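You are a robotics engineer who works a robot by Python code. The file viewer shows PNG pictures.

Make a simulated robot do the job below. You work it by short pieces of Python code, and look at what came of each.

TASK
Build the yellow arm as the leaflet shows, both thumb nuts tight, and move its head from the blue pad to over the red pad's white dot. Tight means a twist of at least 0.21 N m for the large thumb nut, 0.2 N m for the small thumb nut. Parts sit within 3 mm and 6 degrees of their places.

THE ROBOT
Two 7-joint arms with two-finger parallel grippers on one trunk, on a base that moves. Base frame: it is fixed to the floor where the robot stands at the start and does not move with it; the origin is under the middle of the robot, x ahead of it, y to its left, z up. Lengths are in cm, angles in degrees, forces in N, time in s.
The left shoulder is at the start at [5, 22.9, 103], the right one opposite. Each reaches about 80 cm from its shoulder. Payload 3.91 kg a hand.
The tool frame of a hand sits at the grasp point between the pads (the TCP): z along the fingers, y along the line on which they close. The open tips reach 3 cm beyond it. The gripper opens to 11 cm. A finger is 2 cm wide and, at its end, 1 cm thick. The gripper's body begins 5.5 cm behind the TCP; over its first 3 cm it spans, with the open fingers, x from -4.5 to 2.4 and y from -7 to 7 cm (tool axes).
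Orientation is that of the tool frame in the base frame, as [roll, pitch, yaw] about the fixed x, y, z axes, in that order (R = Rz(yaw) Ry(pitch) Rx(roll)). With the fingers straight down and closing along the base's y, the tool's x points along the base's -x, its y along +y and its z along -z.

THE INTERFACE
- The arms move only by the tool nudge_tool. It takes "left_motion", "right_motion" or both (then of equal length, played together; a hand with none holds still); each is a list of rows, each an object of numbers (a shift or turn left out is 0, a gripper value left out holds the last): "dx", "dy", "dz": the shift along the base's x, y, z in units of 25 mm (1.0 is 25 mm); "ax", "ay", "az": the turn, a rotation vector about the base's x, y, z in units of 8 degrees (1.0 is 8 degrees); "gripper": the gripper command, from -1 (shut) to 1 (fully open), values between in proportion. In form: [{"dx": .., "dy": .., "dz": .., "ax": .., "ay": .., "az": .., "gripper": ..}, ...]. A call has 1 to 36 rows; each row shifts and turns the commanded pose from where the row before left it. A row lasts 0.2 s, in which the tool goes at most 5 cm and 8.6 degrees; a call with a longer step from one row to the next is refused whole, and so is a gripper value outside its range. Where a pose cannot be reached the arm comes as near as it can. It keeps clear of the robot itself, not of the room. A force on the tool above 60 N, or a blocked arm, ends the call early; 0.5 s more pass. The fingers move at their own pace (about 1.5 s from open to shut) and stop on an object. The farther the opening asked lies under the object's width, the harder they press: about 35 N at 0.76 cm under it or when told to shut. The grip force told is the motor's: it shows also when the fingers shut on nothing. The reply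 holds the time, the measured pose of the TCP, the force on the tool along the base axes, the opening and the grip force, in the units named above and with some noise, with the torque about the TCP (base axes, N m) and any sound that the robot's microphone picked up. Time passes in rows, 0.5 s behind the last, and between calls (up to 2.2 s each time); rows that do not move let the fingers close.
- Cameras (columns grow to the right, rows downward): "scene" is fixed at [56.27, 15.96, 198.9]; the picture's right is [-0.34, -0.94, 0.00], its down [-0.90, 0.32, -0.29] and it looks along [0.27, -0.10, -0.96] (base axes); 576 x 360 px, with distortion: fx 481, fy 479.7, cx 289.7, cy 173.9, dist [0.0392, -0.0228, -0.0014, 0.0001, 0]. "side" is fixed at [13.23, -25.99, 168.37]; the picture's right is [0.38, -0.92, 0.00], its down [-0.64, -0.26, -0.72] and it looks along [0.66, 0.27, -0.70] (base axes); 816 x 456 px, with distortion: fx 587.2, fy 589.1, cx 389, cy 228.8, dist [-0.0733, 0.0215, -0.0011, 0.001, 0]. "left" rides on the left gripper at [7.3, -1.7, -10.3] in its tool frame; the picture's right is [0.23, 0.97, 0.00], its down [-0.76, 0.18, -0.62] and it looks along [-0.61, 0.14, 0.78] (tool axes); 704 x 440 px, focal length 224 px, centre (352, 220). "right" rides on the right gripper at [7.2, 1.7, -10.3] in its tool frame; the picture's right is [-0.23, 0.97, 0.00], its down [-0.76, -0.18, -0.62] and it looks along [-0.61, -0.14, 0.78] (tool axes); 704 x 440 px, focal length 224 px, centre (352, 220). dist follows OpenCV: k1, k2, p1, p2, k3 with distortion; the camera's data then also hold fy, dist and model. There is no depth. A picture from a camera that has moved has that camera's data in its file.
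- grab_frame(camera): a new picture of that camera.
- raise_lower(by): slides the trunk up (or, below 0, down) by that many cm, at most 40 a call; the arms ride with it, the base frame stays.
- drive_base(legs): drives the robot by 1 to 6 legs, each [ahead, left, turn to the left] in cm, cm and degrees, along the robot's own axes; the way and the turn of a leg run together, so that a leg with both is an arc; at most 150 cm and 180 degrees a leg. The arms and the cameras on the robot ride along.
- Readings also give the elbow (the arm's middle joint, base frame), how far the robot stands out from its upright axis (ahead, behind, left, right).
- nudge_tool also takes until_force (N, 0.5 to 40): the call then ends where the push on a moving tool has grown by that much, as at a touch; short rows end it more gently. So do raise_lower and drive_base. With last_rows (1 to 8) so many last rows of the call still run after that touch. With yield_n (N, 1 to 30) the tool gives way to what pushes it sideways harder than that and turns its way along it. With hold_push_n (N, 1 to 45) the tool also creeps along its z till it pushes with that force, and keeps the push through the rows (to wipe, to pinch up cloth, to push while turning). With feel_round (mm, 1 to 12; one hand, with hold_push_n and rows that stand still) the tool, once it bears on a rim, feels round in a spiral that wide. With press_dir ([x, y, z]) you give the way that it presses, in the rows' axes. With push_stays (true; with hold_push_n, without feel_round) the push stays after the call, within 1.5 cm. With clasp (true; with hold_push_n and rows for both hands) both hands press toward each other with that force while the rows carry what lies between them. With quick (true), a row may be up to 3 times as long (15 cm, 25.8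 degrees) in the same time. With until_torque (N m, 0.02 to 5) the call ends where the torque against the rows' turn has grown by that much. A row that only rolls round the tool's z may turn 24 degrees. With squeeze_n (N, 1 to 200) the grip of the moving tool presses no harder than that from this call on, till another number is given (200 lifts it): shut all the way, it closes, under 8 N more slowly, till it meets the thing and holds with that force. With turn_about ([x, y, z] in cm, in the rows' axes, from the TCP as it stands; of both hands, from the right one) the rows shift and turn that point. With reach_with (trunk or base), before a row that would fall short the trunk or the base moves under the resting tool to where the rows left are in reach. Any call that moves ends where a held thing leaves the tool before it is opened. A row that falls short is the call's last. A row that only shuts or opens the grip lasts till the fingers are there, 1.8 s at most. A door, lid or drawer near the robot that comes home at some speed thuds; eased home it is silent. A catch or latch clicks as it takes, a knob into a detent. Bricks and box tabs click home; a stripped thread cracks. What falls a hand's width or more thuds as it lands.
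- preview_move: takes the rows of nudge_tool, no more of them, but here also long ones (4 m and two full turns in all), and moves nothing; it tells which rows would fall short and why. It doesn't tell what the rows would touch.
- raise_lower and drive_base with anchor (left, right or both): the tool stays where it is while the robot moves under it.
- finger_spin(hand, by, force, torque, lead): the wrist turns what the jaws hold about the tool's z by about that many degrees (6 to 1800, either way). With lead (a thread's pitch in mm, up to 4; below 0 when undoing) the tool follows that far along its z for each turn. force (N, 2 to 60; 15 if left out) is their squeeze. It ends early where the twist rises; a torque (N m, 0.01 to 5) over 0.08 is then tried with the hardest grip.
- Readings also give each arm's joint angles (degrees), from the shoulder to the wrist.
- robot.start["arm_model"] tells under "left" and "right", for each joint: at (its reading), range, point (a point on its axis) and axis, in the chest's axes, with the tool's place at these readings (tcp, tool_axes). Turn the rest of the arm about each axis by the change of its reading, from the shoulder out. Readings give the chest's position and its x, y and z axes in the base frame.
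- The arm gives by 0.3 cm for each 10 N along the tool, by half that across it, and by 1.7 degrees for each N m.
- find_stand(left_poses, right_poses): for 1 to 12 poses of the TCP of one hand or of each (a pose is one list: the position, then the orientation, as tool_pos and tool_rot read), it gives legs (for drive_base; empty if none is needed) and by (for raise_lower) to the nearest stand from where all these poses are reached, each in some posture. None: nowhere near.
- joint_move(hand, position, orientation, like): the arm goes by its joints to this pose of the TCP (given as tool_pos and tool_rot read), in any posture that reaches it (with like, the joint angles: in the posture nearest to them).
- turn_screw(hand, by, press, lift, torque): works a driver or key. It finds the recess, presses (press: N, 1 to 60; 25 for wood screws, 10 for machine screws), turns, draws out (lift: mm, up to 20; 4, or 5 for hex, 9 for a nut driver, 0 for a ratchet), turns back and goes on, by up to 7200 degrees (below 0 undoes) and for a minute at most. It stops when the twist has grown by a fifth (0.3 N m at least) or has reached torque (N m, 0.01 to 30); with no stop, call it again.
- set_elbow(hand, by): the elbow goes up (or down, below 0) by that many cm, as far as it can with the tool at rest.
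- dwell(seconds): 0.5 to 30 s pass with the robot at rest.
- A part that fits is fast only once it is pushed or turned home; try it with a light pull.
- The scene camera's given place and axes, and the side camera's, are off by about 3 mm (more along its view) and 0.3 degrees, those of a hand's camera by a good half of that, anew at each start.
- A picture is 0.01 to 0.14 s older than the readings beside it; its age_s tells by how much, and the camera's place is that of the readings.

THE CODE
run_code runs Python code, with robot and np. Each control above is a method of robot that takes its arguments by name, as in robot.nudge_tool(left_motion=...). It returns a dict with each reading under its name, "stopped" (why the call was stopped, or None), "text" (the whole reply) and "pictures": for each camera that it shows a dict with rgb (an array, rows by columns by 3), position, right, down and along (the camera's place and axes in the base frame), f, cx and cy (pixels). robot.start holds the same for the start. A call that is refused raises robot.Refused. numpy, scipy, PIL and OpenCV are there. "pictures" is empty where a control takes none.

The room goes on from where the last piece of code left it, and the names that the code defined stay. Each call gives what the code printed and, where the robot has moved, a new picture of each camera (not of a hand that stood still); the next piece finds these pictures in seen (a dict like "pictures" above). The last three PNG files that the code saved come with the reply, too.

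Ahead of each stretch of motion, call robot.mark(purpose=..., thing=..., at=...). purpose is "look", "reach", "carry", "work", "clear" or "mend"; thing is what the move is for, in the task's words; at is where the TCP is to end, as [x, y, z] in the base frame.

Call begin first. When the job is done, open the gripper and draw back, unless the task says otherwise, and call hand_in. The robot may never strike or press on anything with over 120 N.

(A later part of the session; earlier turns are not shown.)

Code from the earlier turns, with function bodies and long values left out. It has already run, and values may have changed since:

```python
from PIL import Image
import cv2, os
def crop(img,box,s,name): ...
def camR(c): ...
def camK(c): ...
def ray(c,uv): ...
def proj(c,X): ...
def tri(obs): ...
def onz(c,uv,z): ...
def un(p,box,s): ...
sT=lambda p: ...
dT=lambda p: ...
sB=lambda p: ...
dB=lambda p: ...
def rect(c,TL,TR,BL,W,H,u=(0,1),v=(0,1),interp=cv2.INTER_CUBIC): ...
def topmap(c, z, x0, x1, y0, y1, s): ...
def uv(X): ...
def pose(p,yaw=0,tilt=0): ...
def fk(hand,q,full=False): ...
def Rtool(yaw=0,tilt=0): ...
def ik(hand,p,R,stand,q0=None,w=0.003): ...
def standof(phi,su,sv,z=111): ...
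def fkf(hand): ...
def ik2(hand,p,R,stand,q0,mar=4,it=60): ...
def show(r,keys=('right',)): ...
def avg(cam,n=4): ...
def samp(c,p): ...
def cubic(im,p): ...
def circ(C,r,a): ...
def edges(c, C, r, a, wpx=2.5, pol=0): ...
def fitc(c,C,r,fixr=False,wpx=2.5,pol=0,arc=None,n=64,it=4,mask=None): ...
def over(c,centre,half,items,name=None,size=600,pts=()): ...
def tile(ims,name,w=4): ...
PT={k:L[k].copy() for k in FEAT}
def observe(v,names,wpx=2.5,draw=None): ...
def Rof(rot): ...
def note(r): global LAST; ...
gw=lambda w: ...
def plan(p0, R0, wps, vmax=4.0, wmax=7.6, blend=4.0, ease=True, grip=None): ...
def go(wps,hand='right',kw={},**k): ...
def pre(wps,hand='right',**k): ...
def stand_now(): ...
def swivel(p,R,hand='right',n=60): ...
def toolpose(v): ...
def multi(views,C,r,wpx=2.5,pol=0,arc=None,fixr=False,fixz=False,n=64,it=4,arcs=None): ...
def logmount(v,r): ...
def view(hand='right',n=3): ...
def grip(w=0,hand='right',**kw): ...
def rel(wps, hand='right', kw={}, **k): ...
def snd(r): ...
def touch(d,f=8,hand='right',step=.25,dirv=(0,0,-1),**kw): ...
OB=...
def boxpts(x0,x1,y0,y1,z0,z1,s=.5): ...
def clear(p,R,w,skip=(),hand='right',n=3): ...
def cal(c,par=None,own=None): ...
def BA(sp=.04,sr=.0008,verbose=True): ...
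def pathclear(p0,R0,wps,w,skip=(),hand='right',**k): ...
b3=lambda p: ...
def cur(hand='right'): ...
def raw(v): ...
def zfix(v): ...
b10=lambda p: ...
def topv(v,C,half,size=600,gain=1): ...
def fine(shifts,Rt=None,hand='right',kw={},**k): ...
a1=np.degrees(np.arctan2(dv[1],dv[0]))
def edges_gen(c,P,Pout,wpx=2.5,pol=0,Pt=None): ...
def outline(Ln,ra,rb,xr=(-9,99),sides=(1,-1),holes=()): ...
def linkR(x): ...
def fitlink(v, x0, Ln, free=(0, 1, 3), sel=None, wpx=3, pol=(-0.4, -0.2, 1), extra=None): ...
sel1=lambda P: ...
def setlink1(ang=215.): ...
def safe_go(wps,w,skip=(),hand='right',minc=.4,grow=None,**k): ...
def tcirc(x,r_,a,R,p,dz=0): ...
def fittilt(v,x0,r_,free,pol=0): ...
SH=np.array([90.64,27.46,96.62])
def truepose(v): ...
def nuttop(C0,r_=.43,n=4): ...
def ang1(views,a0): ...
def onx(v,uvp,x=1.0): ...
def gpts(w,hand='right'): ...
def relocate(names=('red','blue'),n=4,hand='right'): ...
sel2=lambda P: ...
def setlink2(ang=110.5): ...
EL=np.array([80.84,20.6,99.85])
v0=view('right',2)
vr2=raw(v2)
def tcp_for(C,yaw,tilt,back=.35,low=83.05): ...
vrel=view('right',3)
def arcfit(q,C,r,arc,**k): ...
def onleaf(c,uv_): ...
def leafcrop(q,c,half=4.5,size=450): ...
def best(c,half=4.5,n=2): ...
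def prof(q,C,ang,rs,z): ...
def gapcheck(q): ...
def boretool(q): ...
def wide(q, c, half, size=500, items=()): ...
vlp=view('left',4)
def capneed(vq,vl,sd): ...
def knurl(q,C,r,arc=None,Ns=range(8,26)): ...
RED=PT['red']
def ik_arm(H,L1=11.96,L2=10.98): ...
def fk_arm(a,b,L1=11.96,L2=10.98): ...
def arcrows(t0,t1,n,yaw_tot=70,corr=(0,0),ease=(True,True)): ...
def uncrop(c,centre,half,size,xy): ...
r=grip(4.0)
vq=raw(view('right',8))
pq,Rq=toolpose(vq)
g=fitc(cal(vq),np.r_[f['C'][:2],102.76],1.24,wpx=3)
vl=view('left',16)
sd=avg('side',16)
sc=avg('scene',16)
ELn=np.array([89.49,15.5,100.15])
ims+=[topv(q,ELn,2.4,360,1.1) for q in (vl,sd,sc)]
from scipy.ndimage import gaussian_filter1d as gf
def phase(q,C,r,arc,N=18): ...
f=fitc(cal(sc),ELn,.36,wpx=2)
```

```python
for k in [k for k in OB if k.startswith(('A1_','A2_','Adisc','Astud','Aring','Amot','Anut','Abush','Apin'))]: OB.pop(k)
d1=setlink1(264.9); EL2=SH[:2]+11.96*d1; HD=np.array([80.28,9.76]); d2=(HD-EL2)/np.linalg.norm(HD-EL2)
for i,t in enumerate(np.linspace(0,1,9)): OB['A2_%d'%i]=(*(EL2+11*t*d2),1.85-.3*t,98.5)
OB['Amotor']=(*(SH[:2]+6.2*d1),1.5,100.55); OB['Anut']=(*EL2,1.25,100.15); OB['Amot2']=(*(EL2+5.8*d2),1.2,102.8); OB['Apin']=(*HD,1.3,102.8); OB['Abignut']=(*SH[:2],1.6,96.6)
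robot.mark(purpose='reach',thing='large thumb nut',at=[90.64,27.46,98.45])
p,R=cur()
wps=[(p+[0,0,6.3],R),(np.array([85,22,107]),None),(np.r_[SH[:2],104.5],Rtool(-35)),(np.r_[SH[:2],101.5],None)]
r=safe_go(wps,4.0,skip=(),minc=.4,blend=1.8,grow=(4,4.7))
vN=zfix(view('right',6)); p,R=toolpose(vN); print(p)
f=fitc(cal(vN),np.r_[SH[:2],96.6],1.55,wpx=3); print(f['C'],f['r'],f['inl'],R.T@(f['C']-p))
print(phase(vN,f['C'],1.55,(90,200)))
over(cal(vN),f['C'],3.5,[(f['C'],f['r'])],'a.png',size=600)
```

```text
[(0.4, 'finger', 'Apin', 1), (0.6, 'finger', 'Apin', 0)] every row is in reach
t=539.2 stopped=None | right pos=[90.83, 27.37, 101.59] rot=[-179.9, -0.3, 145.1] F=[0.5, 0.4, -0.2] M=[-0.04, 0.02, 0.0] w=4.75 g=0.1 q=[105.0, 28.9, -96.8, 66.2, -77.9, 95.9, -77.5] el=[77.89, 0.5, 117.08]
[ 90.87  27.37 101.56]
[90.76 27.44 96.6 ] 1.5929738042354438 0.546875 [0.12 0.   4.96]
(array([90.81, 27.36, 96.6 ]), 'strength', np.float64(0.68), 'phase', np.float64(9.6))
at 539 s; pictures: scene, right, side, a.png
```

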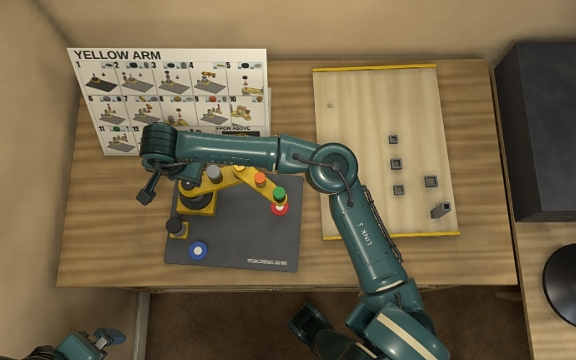

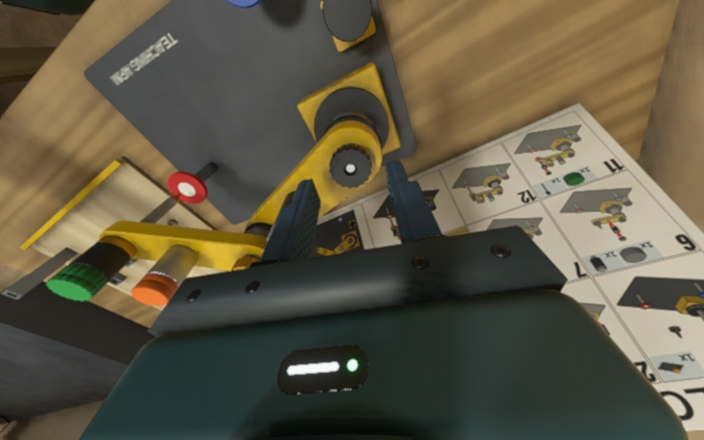

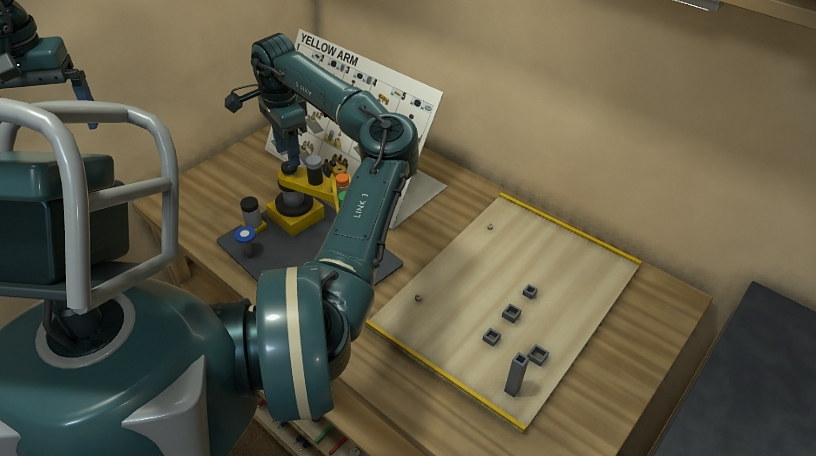

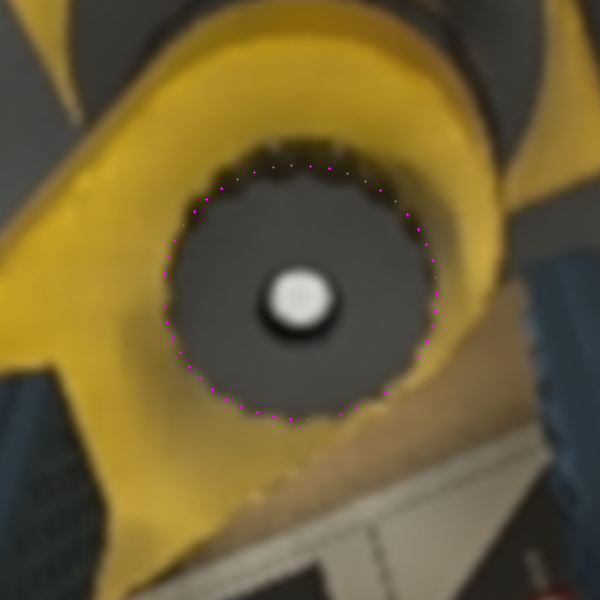

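```python
r=rel([[-0.03,0.0,-1.5],[-0.03,0.0,-3.1]],vmax=1.8)
vN2=zfix(view('right',6)); p,R=toolpose(vN2)
f=fitc(cal(vN2),np.r_[90.8,27.38,96.6],1.55,wpx=2,arc=[(-120,50)],fixr=True); off=R.T@(f['C']-p); print(p,off,f['inl'])
assert np.hypot(*off[:2])<.16
robot.mark(purpose='work',thing='large thumb nut',at=[90.64,27.46,98.45])
r=grip(0); snd(r); yaw0=r['right_tool_rot'][2]
r=note(robot.nudge_tool(right_motion=[dict(az=-2/8)]*20,until_torque=0.26)); show(r); snd(r); print('turned',yaw0-r['right_tool_rot'][2])
vN3=raw(view('right',6)); sc=avg('scene',8); vl=view('left',8)
print(phase(vN3,f['C'],1.55,(90,200)))
for q in (sc,):
    g=fitc(cal(q),np.r_[HD,102.76],1.24,wpx=2); print('green',g['C'],g['inl'])
tile([over(cal(q),RED+[0,0,1],2,[],size=450) for q in (vN,vN3,vl)],'a.png',3)
```

```text
t=540.4 stopped=None | right pos=[90.75, 27.34, 98.36] rot=[-179.9, -0.2, 145.1] F=[-1.2, 0.4, -0.5] M=[-0.02, -0.02, 0.02] w=4.75 g=0.1 q=[102.2, 30.0, -97.5, 68.6, -79.5, 92.6, -76.5] el=[77.81, 0.3, 115.51]
[90.73 27.27 98.37] [-0.06  0.07  1.77] 0.5483870967741935
t=541.2 stopped=None | right pos=[90.78, 27.36, 98.35] rot=[-180.0, -0.2, 145.0] F=[0.8, 1.5, -0.1] M=[0.02, -0.03, -0.04] w=3.1 g=35.0 q=[102.2, 30.0, -97.5, 68.6, -79.5, 92.5, -76.5] el=[77.81, 0.3, 115.51]
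t=546.8 stopped=None | right pos=[90.72, 27.32, 98.35] rot=[-179.7, 0.0, 105.2] F=[-0.4, -1.1, -0.9] M=[0.03, -0.07, 0.21] w=3.1 g=35.2 q=[102.7, 29.9, -98.6, 68.6, -78.7, 92.2, -36.7] el=[77.62, 0.12, 115.9]
turned 39.8
(array([90.78, 27.45, 96.6 ]), 'strength', np.float64(0.58), 'phase', np.float64(12.7))
green [ 80.11   9.65 102.76] 0.265625
at 547 s; pictures: scene, right, side, a.png
```

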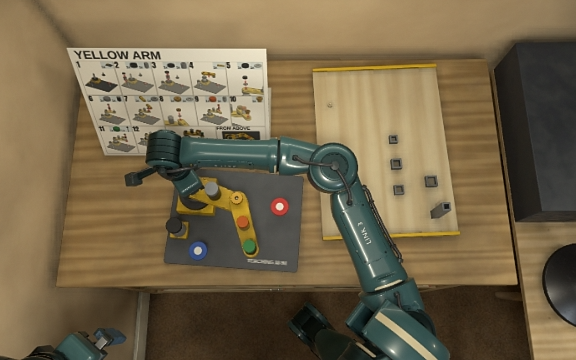

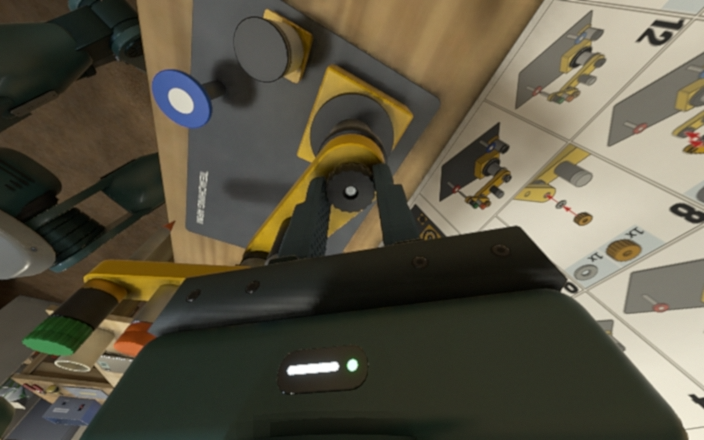

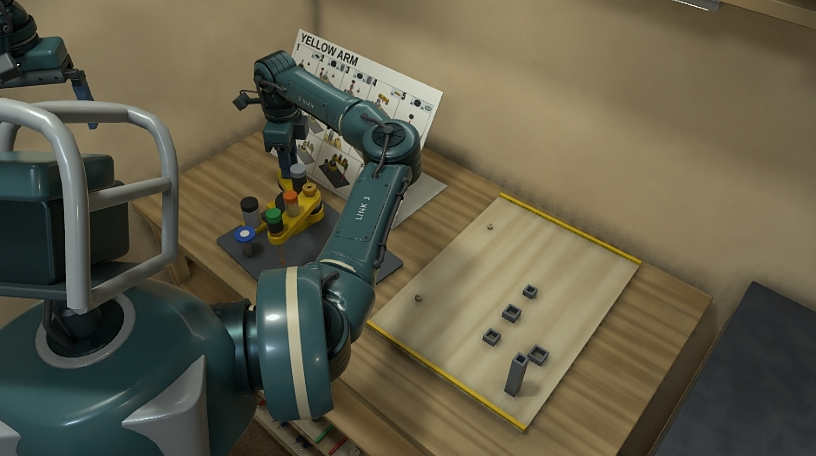

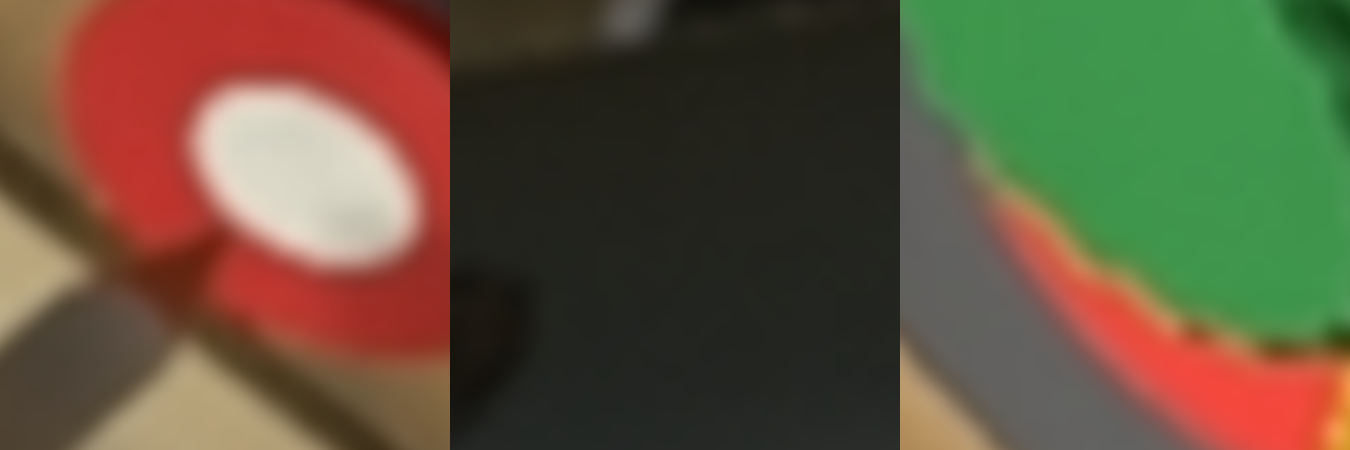

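```python
sd=avg('side',10); sc=avg('scene',10)
g0=onz(cal(sc),(251,247),102.76); Hc,rh,med=multi([sc,sd],g0,1.24,wpx=3,arcs=[[(0,360)],[(-60,120)]]); print('head',Hc,rh,med)
e0=onz(cal(sc),(237,197),100.15); Ec,re_,med=multi([sc,sd],e0,.37,wpx=2.5); print('elbow',Ec,re_,med)
print('link 1',np.degrees(np.arctan2(*(Ec[:2]-SH[:2])[::-1]))%360,'ik',ik_arm(Hc),'was',ik_arm(np.r_[HD,0]))
for q in (sc,sd):
    for k in ('red','blue'):
        f=fitc(cal(q),PT[k],.92,wpx=2); print(q['cam'],k,f['C']-PT[k],round(f['inl'],2))
tile([over(cal(q),(Hc+Ec)/2-[0,0,3],10,[(Hc,rh),(Ec,re_)],size=600) for q in (sc,sd)],'a.png',2)
```

```text
head [ 71.48  19.   103.12] 1.4746758773354403 0.17191591800415046
elbow [ 82.86  18.38 100.15] 0.37594632374297204 0.18643620679827738
link 1 229.38877094108022 ik (np.float64(226.81727142268136), np.float64(-48.190772111415676)) was (np.float64(265.0736497271504), np.float64(-53.284659564759416))
scene red [ 0.01 -0.03  0.  ] 1.0
scene blue [-0.01 -0.01  0.  ] 1.0
side red [-0.94 -0.21  0.  ] 0.53
side blue [-0.02 -0.02  0.  ] 1.0
at 547 s; pictures: a.png
```

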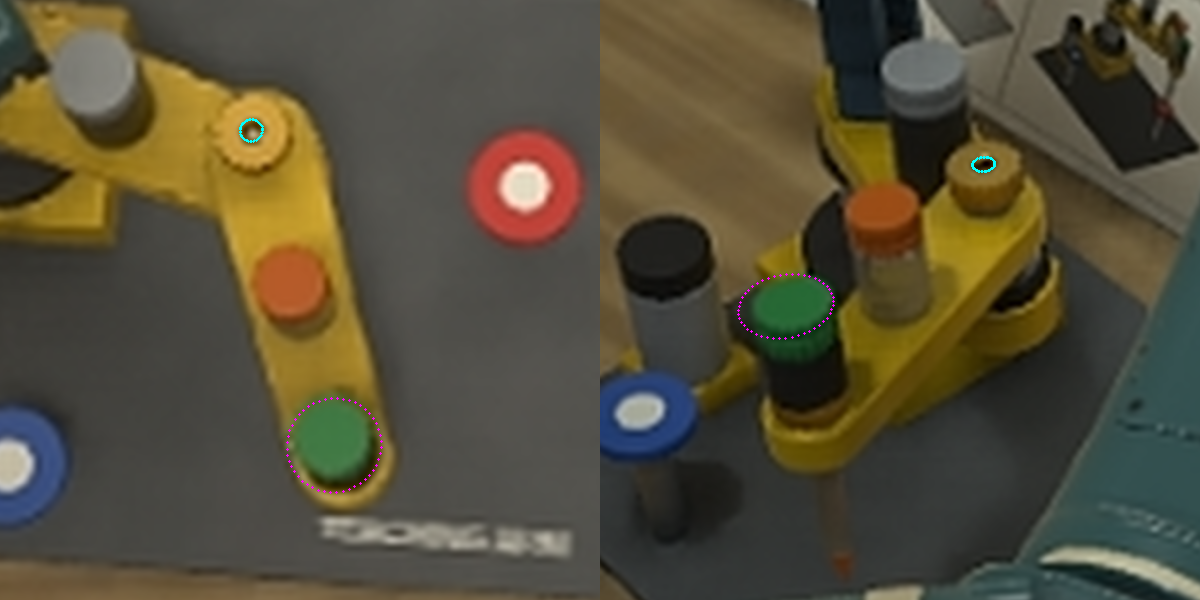

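```python
def setarm(a1,a2):
    d1=setlink1(a1); E=SH[:2]+11.96*d1; d2=np.array([np.cos(np.radians(a1+a2)),np.sin(np.radians(a1+a2))]); Hh=E+10.98*d2
    for i,t in enumerate(np.linspace(0,1,9)): OB['A2_%d'%i]=(*(E+11*t*d2),1.85-.3*t,98.5)
    OB['Amotor']=(*(SH[:2]+6.2*d1),1.5,100.55); OB['Anut']=(*E,1.25,100.15); OB['Amot2']=(*(E+5.8*d2),1.2,102.8); OB['Apin']=(*Hh,1.3,102.8); return Hh
Hh=setarm(229.4,-53.3); print(Hh)
robot.mark(purpose='mend',thing='head of the yellow arm',at=[float(Hh[0]),float(Hh[1]),101.8])
r=grip(4.6); snd(r)
p,R=cur()
wps=[(p+[0,0,6.5],R),(np.array([82,24.5,108]),None),(np.r_[Hh,108.5],Rtool(-25)),(np.r_[Hh,106.6],None)]
r=safe_go(wps,4.6,skip=(),minc=.4,blend=1.8)
vH=zfix(view('right',6)); p,R=toolpose(vH); print(p)
f=fitc(cal(vH),np.r_[Hh,102.76],1.24,wpx=4); print(f['C'],f['r'],f['inl'],R.T@(f['C']-p))
over(cal(vH),f['C'],3.5,[(f['C'],f['r'])],'a.png',size=500)
```

```text
[71.9  19.13]
t=547.6 stopped=None | right pos=[90.58, 27.46, 98.42] rot=[-179.7, 0.0, 105.2] F=[-0.1, 0.5, 0.4] M=[0.01, -0.03, 0.03] w=4.59 g=0.1 q=[102.7, 29.7, -98.6, 68.3, -78.7, 92.2, -36.8] el=[77.55, 0.32, 115.93]
[(0.6, 'finger', 'Abignut', 0), (0.9, 'finger', 'shaft', 0)] every row is in reach
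t=550.2 stopped=None | right pos=[71.92, 19.25, 106.61] rot=[179.9, 0.1, 154.7] F=[-0.1, 0.1, 0.4] M=[0.0, 0.0, -0.01] w=4.59 g=0.1 q=[113.9, 47.3, -87.3, 115.9, -66.4, 100.7, -53.2] el=[76.18, -9.79, 119.24]
[ 71.99  19.18 106.6 ]
[ 71.96  18.88 102.76] 1.2437758666115974 0.8125 [-0.1  -0.29  3.84]
at 550 s; pictures: scene, right, side, a.png
```

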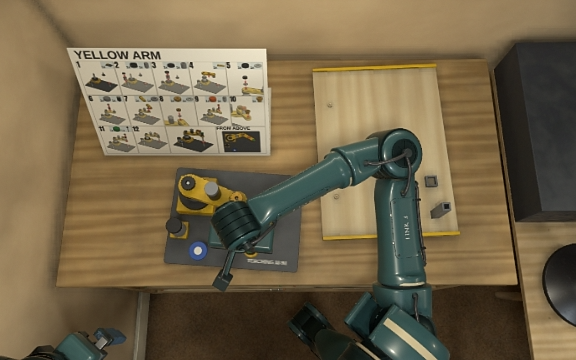

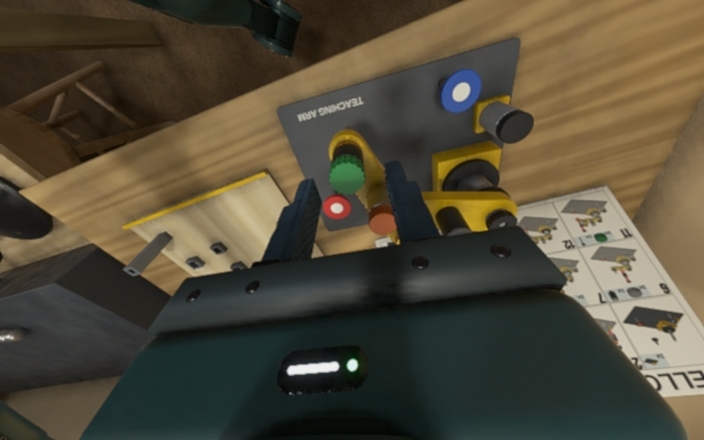

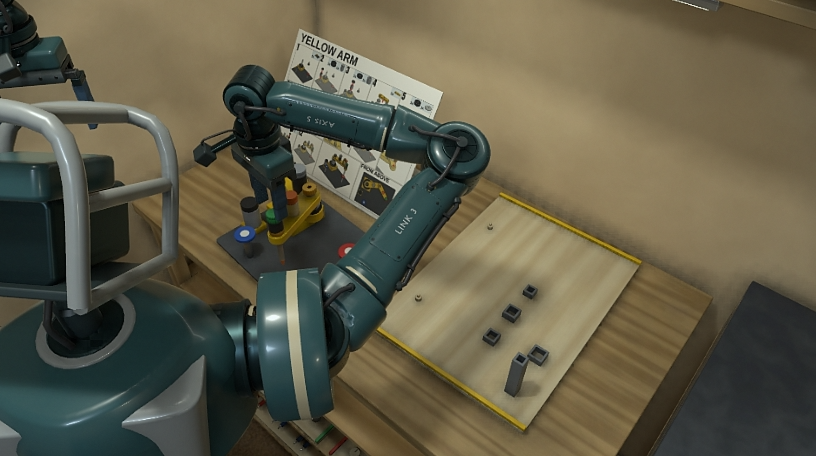

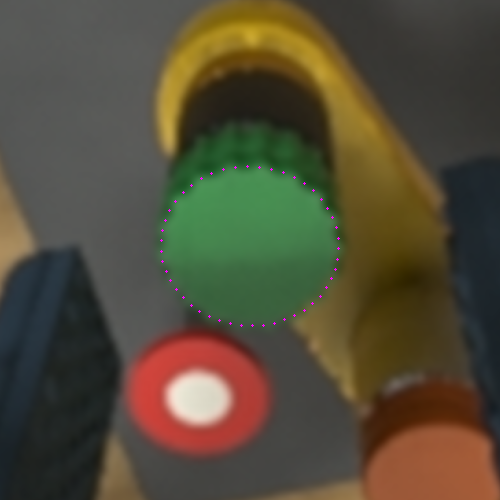

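```python
r=rel([[-0.02,-0.24,-1.2],[-0.02,-0.24,-4.78]],vmax=2.0,blend=.6)
vH2=zfix(view('right',6)); p,R=toolpose(vH2); print(p)
f=fitc(cal(vH2),np.r_[p[:2],102.76],1.24,wpx=4); off=R.T@(f['C']-p); print(f['C'],f['r'],f['inl'],off)
assert np.hypot(*off[:2])<.2 and p[2]>101.65
r=grip(0); snd(r)
v,p,R=relocate(('blue','cap0'),6); print('true',p,'raw',toolpose(v)[0])
f=fitc(cal(v),np.r_[p[:2],102.76],1.24,wpx=4); print('cap',f['C'],R.T@(f['C']-p))
H0=f['C'][:2]; J0=np.array(ik_arm(H0)); J1=np.array(ik_arm(RED)); print(J0,J1)
```

```text
t=551.7 stopped=None | right pos=[71.83, 18.9, 101.84] rot=[180.0, 0.1, 154.6] F=[-0.4, 0.2, -0.3] M=[0.01, 0.02, 0.0] w=4.59 g=0.1 q=[108.7, 49.4, -89.7, 120.5, -72.2, 96.2, -52.1] el=[76.63, -10.53, 116.99]
[ 71.93  18.95 101.77]
[ 71.95  18.96 102.76] 1.2440820229500578 0.5625 [-0.02  0.02 -0.99]
t=552.4 stopped=None | right pos=[71.84, 18.89, 101.83] rot=[180.0, 0.1, 154.6] F=[0.6, -1.0, -0.1] M=[-0.04, 0.01, 0.02] w=2.55 g=34.9 q=[108.7, 49.4, -89.7, 120.5, -72.2, 96.2, -52.1] el=[76.63, -10.53, 116.99]
landmarks ['blue', 'cap0']
true [ 71.93  19.   101.74] raw [ 71.92  18.94 101.69]
cap [ 71.97  18.99 102.76] [-0.04  0.01 -1.02]
[229.86 -53.36] [265.84 -54.75]
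at 552 s; pictures: scene, right, side
```

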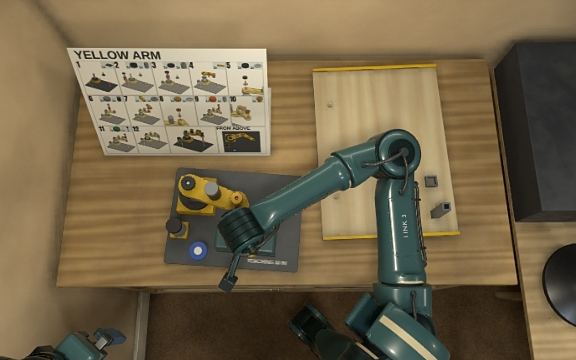

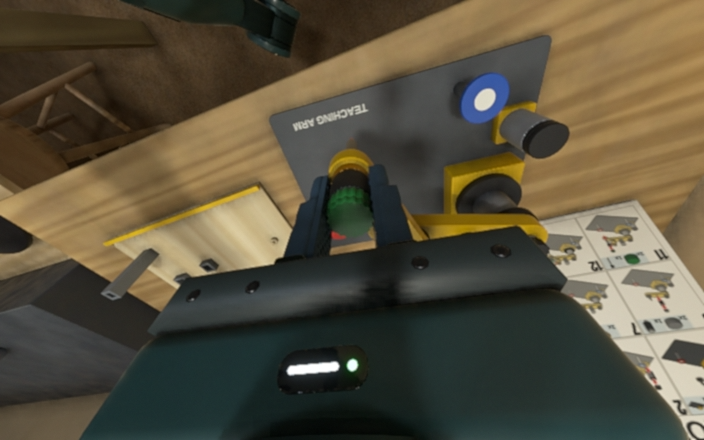

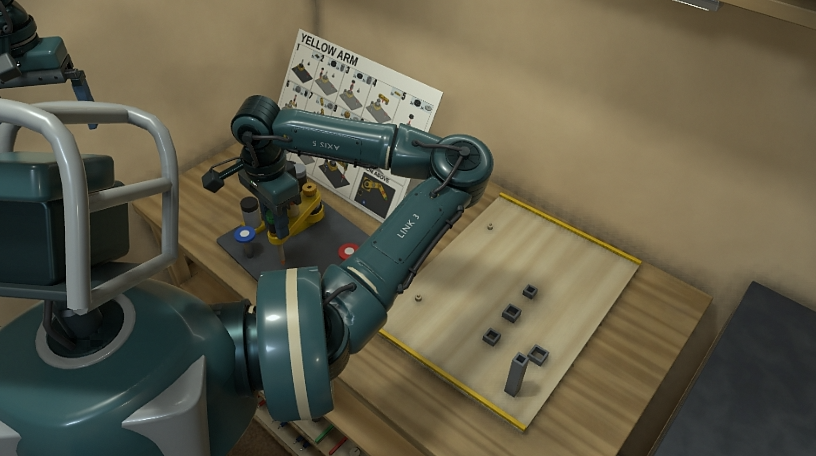

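```python
robot.mark(purpose='mend',thing='head of the yellow arm',at=[80.37,9.86,101.8])
r=note(robot.nudge_tool(right_motion=arcrows(0,1,26,yaw_tot=36,corr=(0.11,0.06)),until_force=25)); show(r); snd(r)
vq=raw(view('right',8)); sd=avg('side',8); vl=view('left',8); pq,Rq=toolpose(vq); print(pq)
f=fitc(cal(vq),RED,.92,wpx=2.5,arc=[(90,310)]); g=fitc(cal(vq),np.r_[pq[:2],102.76],1.24,wpx=3); print('dot',f['C'],'cap',g['C'],g['C']-f['C'])
tile([over(cal(q),RED+[0,0,1],2,[],size=450) for q in (vq,sd,vl)],'a.png',3)
```

```text
t=558.1 stopped=None | right pos=[80.36, 9.73, 101.82] rot=[-180.0, -0.4, -169.3] F=[-3.3, -2.6, -0.5] M=[-0.09, 0.11, -0.02] w=2.55 g=34.2 q=[105.1, 66.4, -87.3, 114.0, -77.2, 102.7, -111.2] el=[73.26, -18.43, 113.74]
[ 80.41   9.7  101.77]
dot [80.36  9.89 89.23] cap [ 80.41   9.72 102.76] [ 0.05 -0.17 13.53]
at 558 s; pictures: scene, right, side, a.png
```

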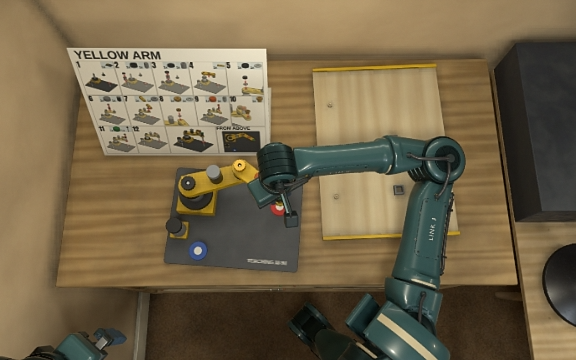

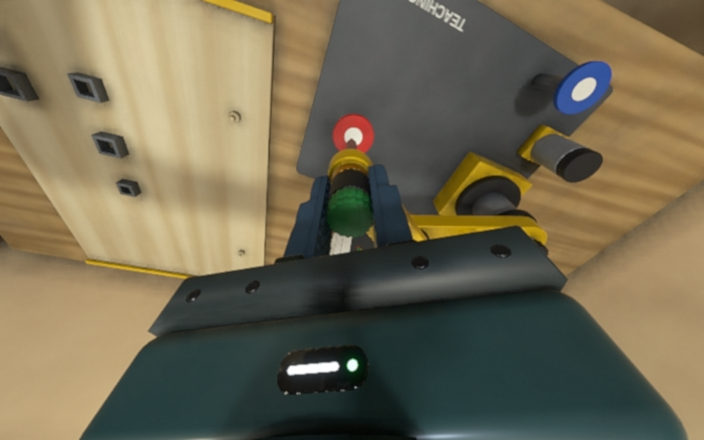

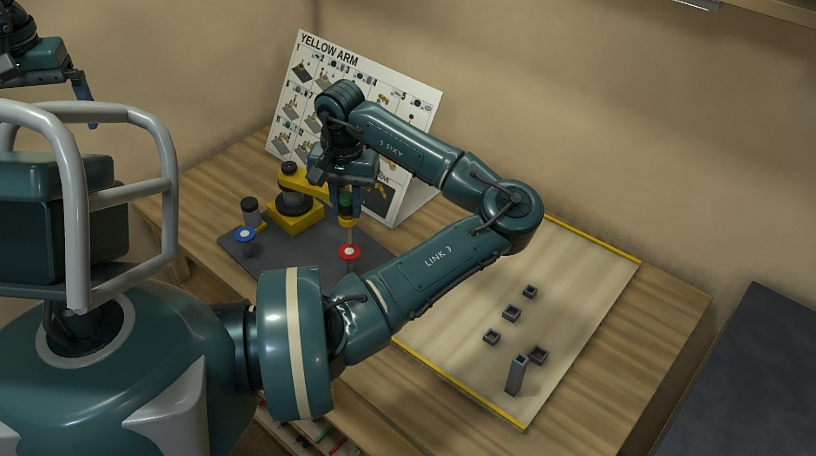

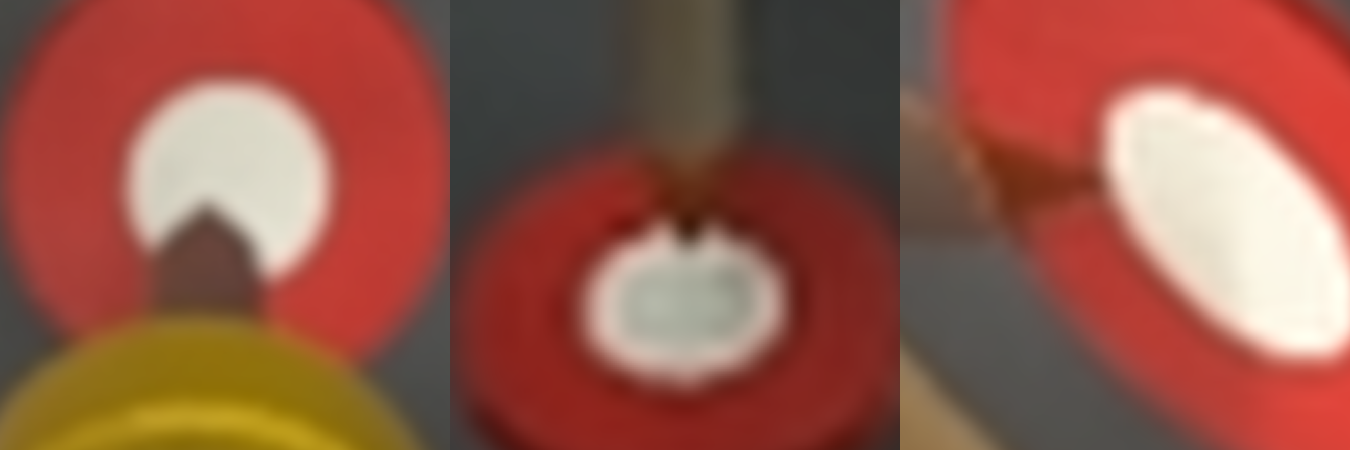

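```python
r=note(robot.nudge_tool(right_motion=[dict(dx=.025/2.5,dy=.06/2.5)]*3)); show(r); snd(r)
robot.mark(purpose='clear',thing='head of the yellow arm',at=[70,-2,110])
r=grip(4.6); snd(r)
vq=raw(view('right',8)); sd=avg('side',8); vl=view('left',8); pq,Rq=toolpose(vq); print(pq)
f=fitc(cal(vq),RED,.92,wpx=2.5,arc=[(90,310)]); g=fitc(cal(vq),np.r_[pq[:2],102.76],1.24,wpx=3); print('dot',f['C'],'cap',g['C'],g['C']-f['C'],Rq.T@(g['C']-pq))
tile([over(cal(q),RED+[0,0,1],2,[],size=450) for q in (vq,sd,vl)],'a.png',3)
```

```text
t=559.0 stopped=None | right pos=[80.43, 9.8, 101.86] rot=[-180.0, -0.4, -169.3] F=[-2.8, -3.9, -0.8] M=[-0.07, 0.1, -0.01] w=2.55 g=34.5 q=[105.1, 66.1, -87.3, 113.8, -77.2, 102.8, -111.1] el=[73.17, -18.4, 113.97]
t=560.0 stopped=None | right pos=[80.39, 9.95, 101.88] rot=[-180.0, -0.4, -169.3] F=[0.2, 0.1, -0.9] M=[0.01, 0.01, -0.03] w=4.65 g=0.0 q=[105.1, 66.0, -87.3, 113.6, -77.2, 102.8, -111.1] el=[73.17, -18.4, 113.97]
[ 80.48   9.97 101.73]
dot [80.32  9.94 89.23] cap [ 80.34   9.93 102.76] [ 0.02 -0.01 13.53] [ 0.15 -0.02 -1.03]
at 560 s; pictures: scene, right, side, a.png
```

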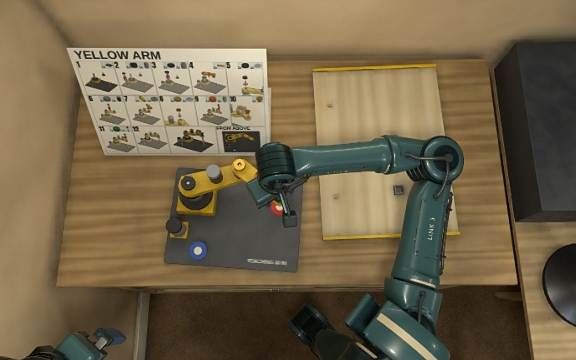

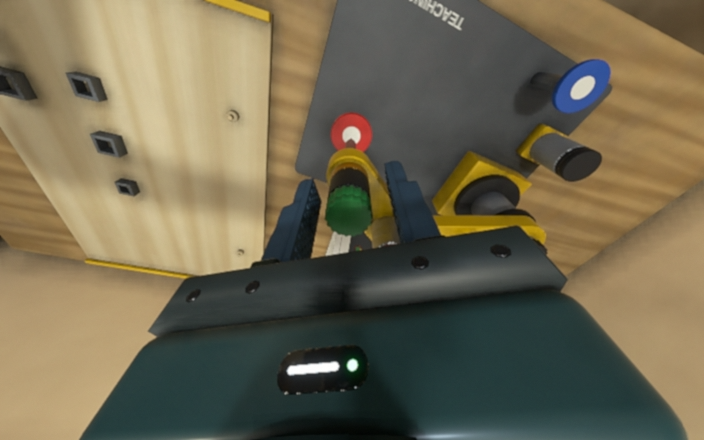

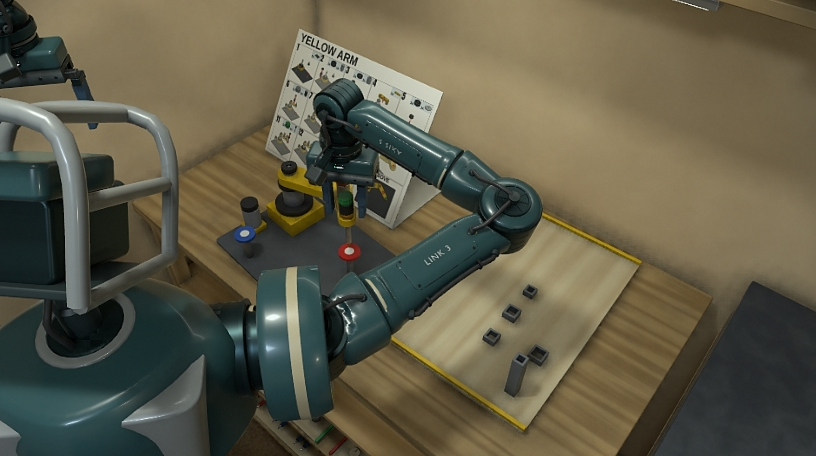

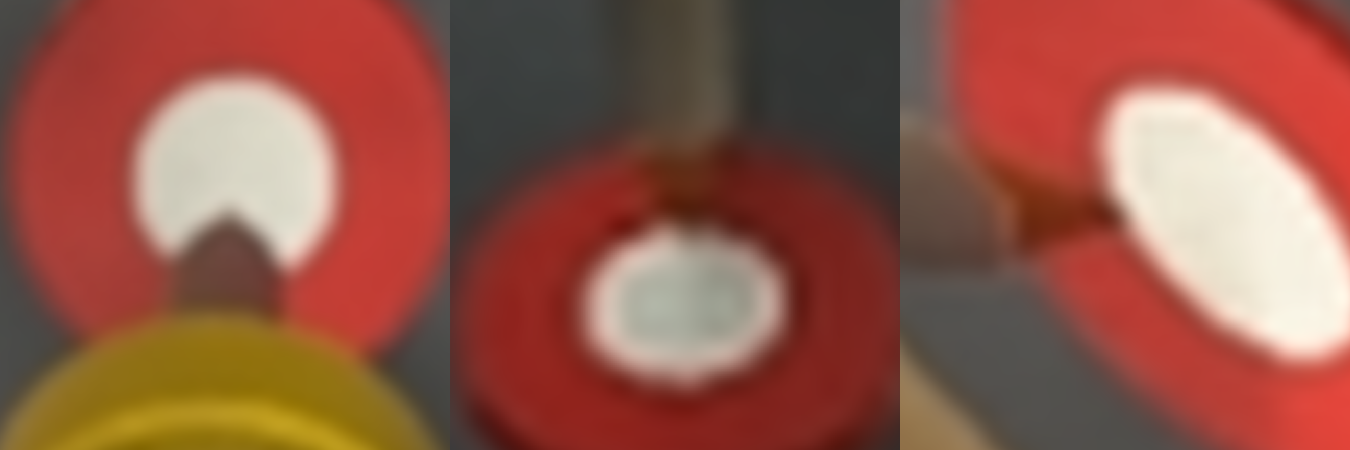

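```python
Hh=setarm(265.8,-54.7)
robot.mark(purpose='clear',thing='head of the yellow arm',at=[79,-9,108])
p,R=cur()
wps=[(p+[0,0,7],R),(np.array([79,-9,107.5]),Rtool(-10))]
r=safe_go(wps,4.6,skip=(),minc=.4,blend=1.8,grow=(4,11))
vF=raw(view('right',8)); sd=avg('side',12); sc=avg('scene',12); vl=view('left',12)
for q in (sc,sd):
    for k in ('red','blue'):
        f=fitc(cal(q),PT[k],.92,wpx=2); print(q['cam'],k,f['C']-PT[k],round(f['inl'],2))
EF=SH[:2]+11.96*np.array([np.cos(np.radians(265.8)),np.sin(np.radians(265.8))])
Ec,re_,med=multi([sc,sd,vl],np.r_[EF,100.15],.37,wpx=2.5); a1=np.degrees(np.arctan2(*(Ec[:2]-SH[:2])[::-1]))%360; print('elbow',Ec,a1)
print('large',phase(raw(vl),[90.8,27.37,96.6],1.55,(110,215)),'expected',(19.5+a1-215.0)%20)
print('small',phase(raw(vl),np.r_[Ec[:2],100.15],1.24,(95,200)),'expected',(4.0+np.degrees(np.arctan2(*(RED[:2]-Ec[:2])[::-1]))%360-110.6)%20)
crop(sd['rgb'],(205,130,425,300),5,'a.png'); crop(sc['rgb'],(150,140,320,280),6,'b.png')
Image.fromarray(vF['rgb']).save('c.png')
```

```text
[(0.9, 'finger', 'Apin', 0), (0.9, 'finger', 'Apin', 0)] right hand would fall short: row 6, 7, 8 (row 6: joint 1, 6 at its end (1 is at the shoulder); short by 0.8 cm and 1.0 degrees; another posture of the arm reaches the last pose; with reach_with the robot looks for a place from which the rows are in reach)
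Traceback (most recent call last):
  File "code189", line 5, in <module>
    r=safe_go(wps,4.6,skip=(),minc=.4,blend=1.8,grow=(4,11))
  File "code51", line 6, in safe_go
    assert pc[0][0]>=minc and 'every row' in t
           ^^^^^^^^^^^^^^^^^^^^^^^^^^^^^^^^^^^
AssertionError
at 560 s; pictures: scene, side
```

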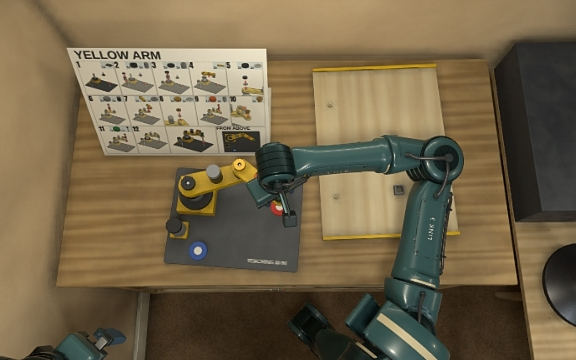

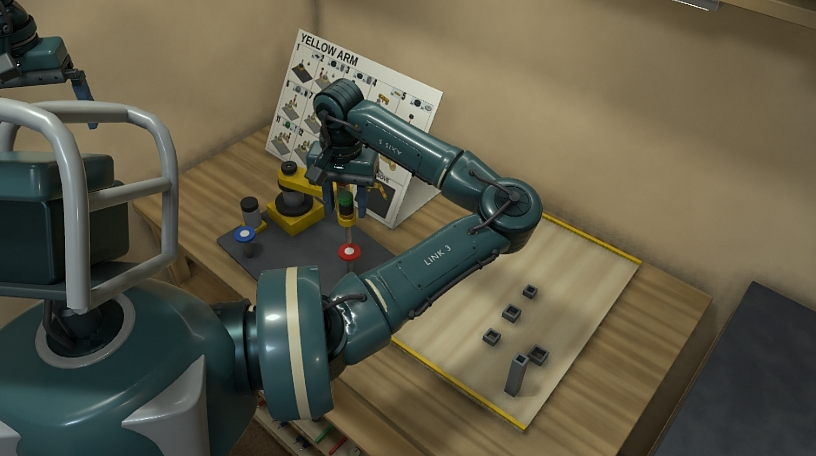

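```python
p,R=cur()
for end,Rn in (((84,-10,105),Rtool(-10)),((82,-10,104),Rtool(-10)),((80,-9,107),Rtool(-10,12)),((86,-10,107),Rtool(-10))):
    w_=[(p+[0,0,6.3],R),(np.array(end,float),Rn)]; print(end,pathclear(p,R,w_,4.6,(),'right',blend=1.5)[0],end=' '); pre(w_,blend=1.5)
```

```text
(84, -10, 105) (0.9, 'finger', 'Apin', 0) 9 every row is in reach
(82, -10, 104) (0.9, 'finger', 'Apin', 0) 9 every row is in reach
(80, -9, 107) (0.9, 'finger', 'Apin', 0) 8 every row is in reach
(86, -10, 107) (0.9, 'finger', 'Apin', 0) 9 every row is in reach
at 560 s; pictures: scene, side
```

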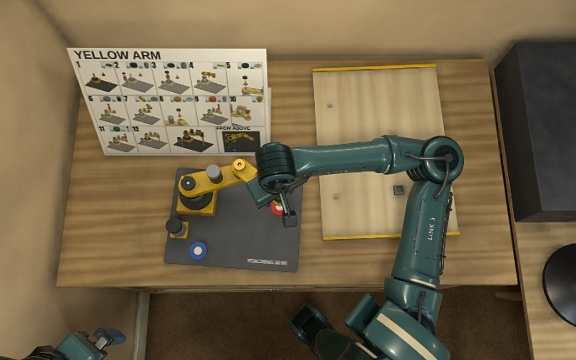

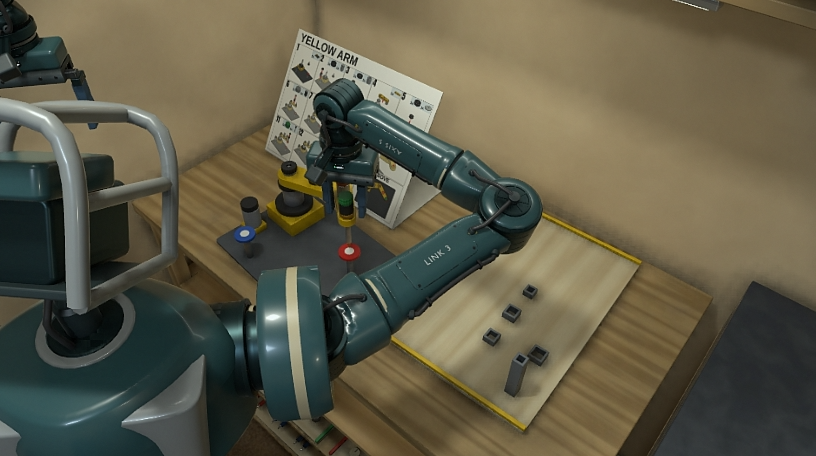

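```python
robot.mark(purpose='clear',thing='head of the yellow arm',at=[85,-10,106])
p,R=cur()
wps=[(p+[0,0,7],R),(np.array([85,-10,106]),Rtool(-10))]
r=safe_go(wps,4.6,skip=(),minc=.4,blend=1.5,vmax=3.0,grow=(5,11))
vF=raw(view('right',8)); sd=avg('side',12); sc=avg('scene',12); vl=view('left',12)
for q in (sc,sd):
    for k in ('red','blue'):
        f=fitc(cal(q),PT[k],.92,wpx=2); print(q['cam'],k,f['C']-PT[k],round(f['inl'],2))
EF=SH[:2]+11.96*np.array([np.cos(np.radians(265.8)),np.sin(np.radians(265.8))])
Ec,re_,med=multi([sc,sd,vl],np.r_[EF,100.15],.37,wpx=2.5); a1=np.degrees(np.arctan2(*(Ec[:2]-SH[:2])[::-1]))%360; print('elbow',Ec,a1)
print('large',phase(raw(vl),[90.8,27.37,96.6],1.55,(110,215)),'expected',(19.5+a1-215.0)%20)
print('small',phase(raw(vl),np.r_[Ec[:2],100.15],1.24,(95,200)),'expected',(4.0+np.degrees(np.arctan2(*(RED[:2]-Ec[:2])[::-1]))%360-110.6)%20)
crop(sd['rgb'],(205,130,425,300),5,'a.png'); crop(sc['rgb'],(150,140,320,280),6,'b.png')
tile([over(cal(q),RED+[0,0,1],2,[(RED,.9),[RED+[0,0,.95]]],size=450) for q in (vF,sd,vl)],'c.png',3)
```

```text
[(0.9, 'finger', 'Apin', 0), (0.9, 'finger', 'Apin', 0)] right hand would fall short: row 11 (row 11: joint 1, 6 at its end (1 is at the shoulder); short by 0.5 cm and 0.0 degrees; another posture of the arm reaches the last pose; with reach_with the robot looks for a place from which the rows are in reach)
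Traceback (most recent call last):
  File "code191", line 4, in <module>
    r=safe_go(wps,4.6,skip=(),minc=.4,blend=1.5,vmax=3.0,grow=(5,11))
  File "code51", line 6, in safe_go
    assert pc[0][0]>=minc and 'every row' in t
           ^^^^^^^^^^^^^^^^^^^^^^^^^^^^^^^^^^^
AssertionError
at 560 s; pictures: scene, side
```

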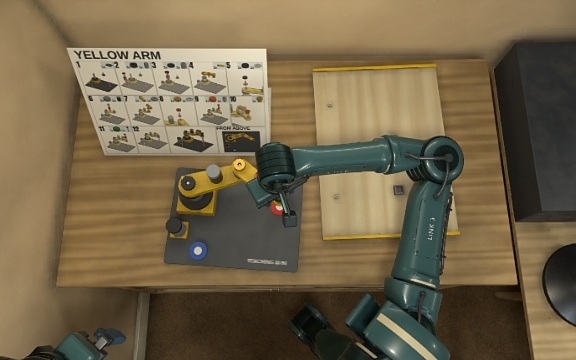

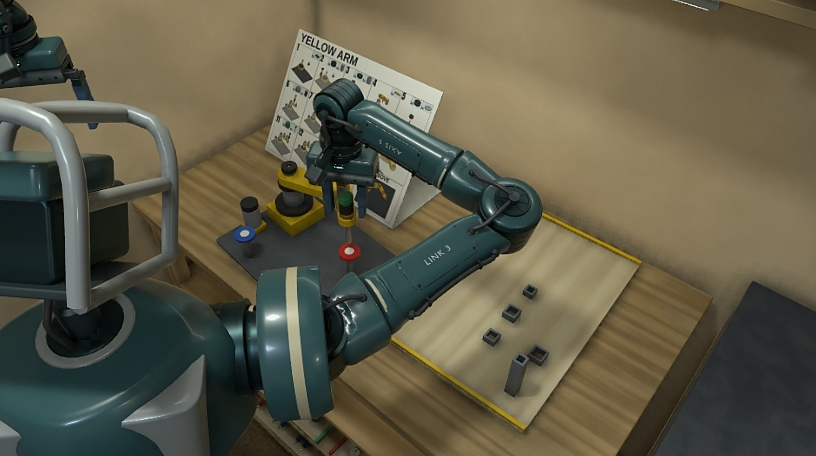

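```python
robot.mark(purpose='clear',thing='head of the yellow arm',at=[84,-10,103.5])
p,R=cur()
wps=[(p+[0,0,6.6],R),(np.array([84,-10,103.5]),Rtool(-10,6))]
r=safe_go(wps,4.6,skip=(),minc=.4,blend=1.4,vmax=3.2,grow=(5,11))
vF=raw(view('right',8)); sd=avg('side',12); sc=avg('scene',12); vl=view('left',12)
for q in (sc,sd):
    for k in ('red','blue'):
        f=fitc(cal(q),PT[k],.92,wpx=2); print(q['cam'],k,f['C']-PT[k],round(f['inl'],2))
EF=SH[:2]+11.96*np.array([np.cos(np.radians(265.8)),np.sin(np.radians(265.8))])
Ec,re_,med=multi([sc,sd,vl],np.r_[EF,100.15],.37,wpx=2.5); a1=np.degrees(np.arctan2(*(Ec[:2]-SH[:2])[::-1]))%360; print('elbow',Ec,a1)
print('large',phase(raw(vl),[90.8,27.37,96.6],1.55,(110,215)),'expected',(19.5+a1-215.0)%20)
print('small',phase(raw(vl),np.r_[Ec[:2],100.15],1.24,(95,200)),'expected',(4.0+np.degrees(np.arctan2(*(RED[:2]-Ec[:2])[::-1]))%360-110.6)%20)
crop(sd['rgb'],(205,130,425,300),5,'a.png'); crop(sc['rgb'],(150,140,320,280),6,'b.png')
tile([over(cal(q),RED+[0,0,1],2,[(RED,.9),[RED+[0,0,.95]]],size=450) for q in (vF,sd,vl)],'c.png',3)
```

```text
[(0.9, 'finger', 'Apin', 0), (0.9, 'finger', 'Apin', 0)] every row is in reach
t=562.4 stopped=None | right pos=[84.09, -10.0, 103.47] rot=[179.8, 6.1, 170.4] F=[0.2, 0.5, -0.8] M=[0.0, -0.01, 0.01] w=10.98 g=0.0 q=[105.6, 95.1, -80.8, 111.6, -87.2, 109.9, -123.9] el=[62.42, -29.21, 110.28]
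scene red [-0.02 -0.02  0.  ] 0.86
scene blue [-0.01 -0.01  0.  ] 1.0
side red [ 0.   -0.03  0.  ] 1.0
side blue [-0.02 -0.02  0.  ] 1.0
elbow [ 89.75  15.47 100.12] 265.74392128159997
large (array([90.81, 27.34, 96.6 ]), 'strength', np.float64(0.61), 'phase', np.float64(5.1)) expected 10.243921281599967
small (array([ 89.69,  15.4 , 100.15]), 'strength', np.float64(0.58), 'phase', np.float64(5.1)) expected 4.25716192750221
at 562 s; pictures: scene, right, side, a.png, b.png, c.png
```

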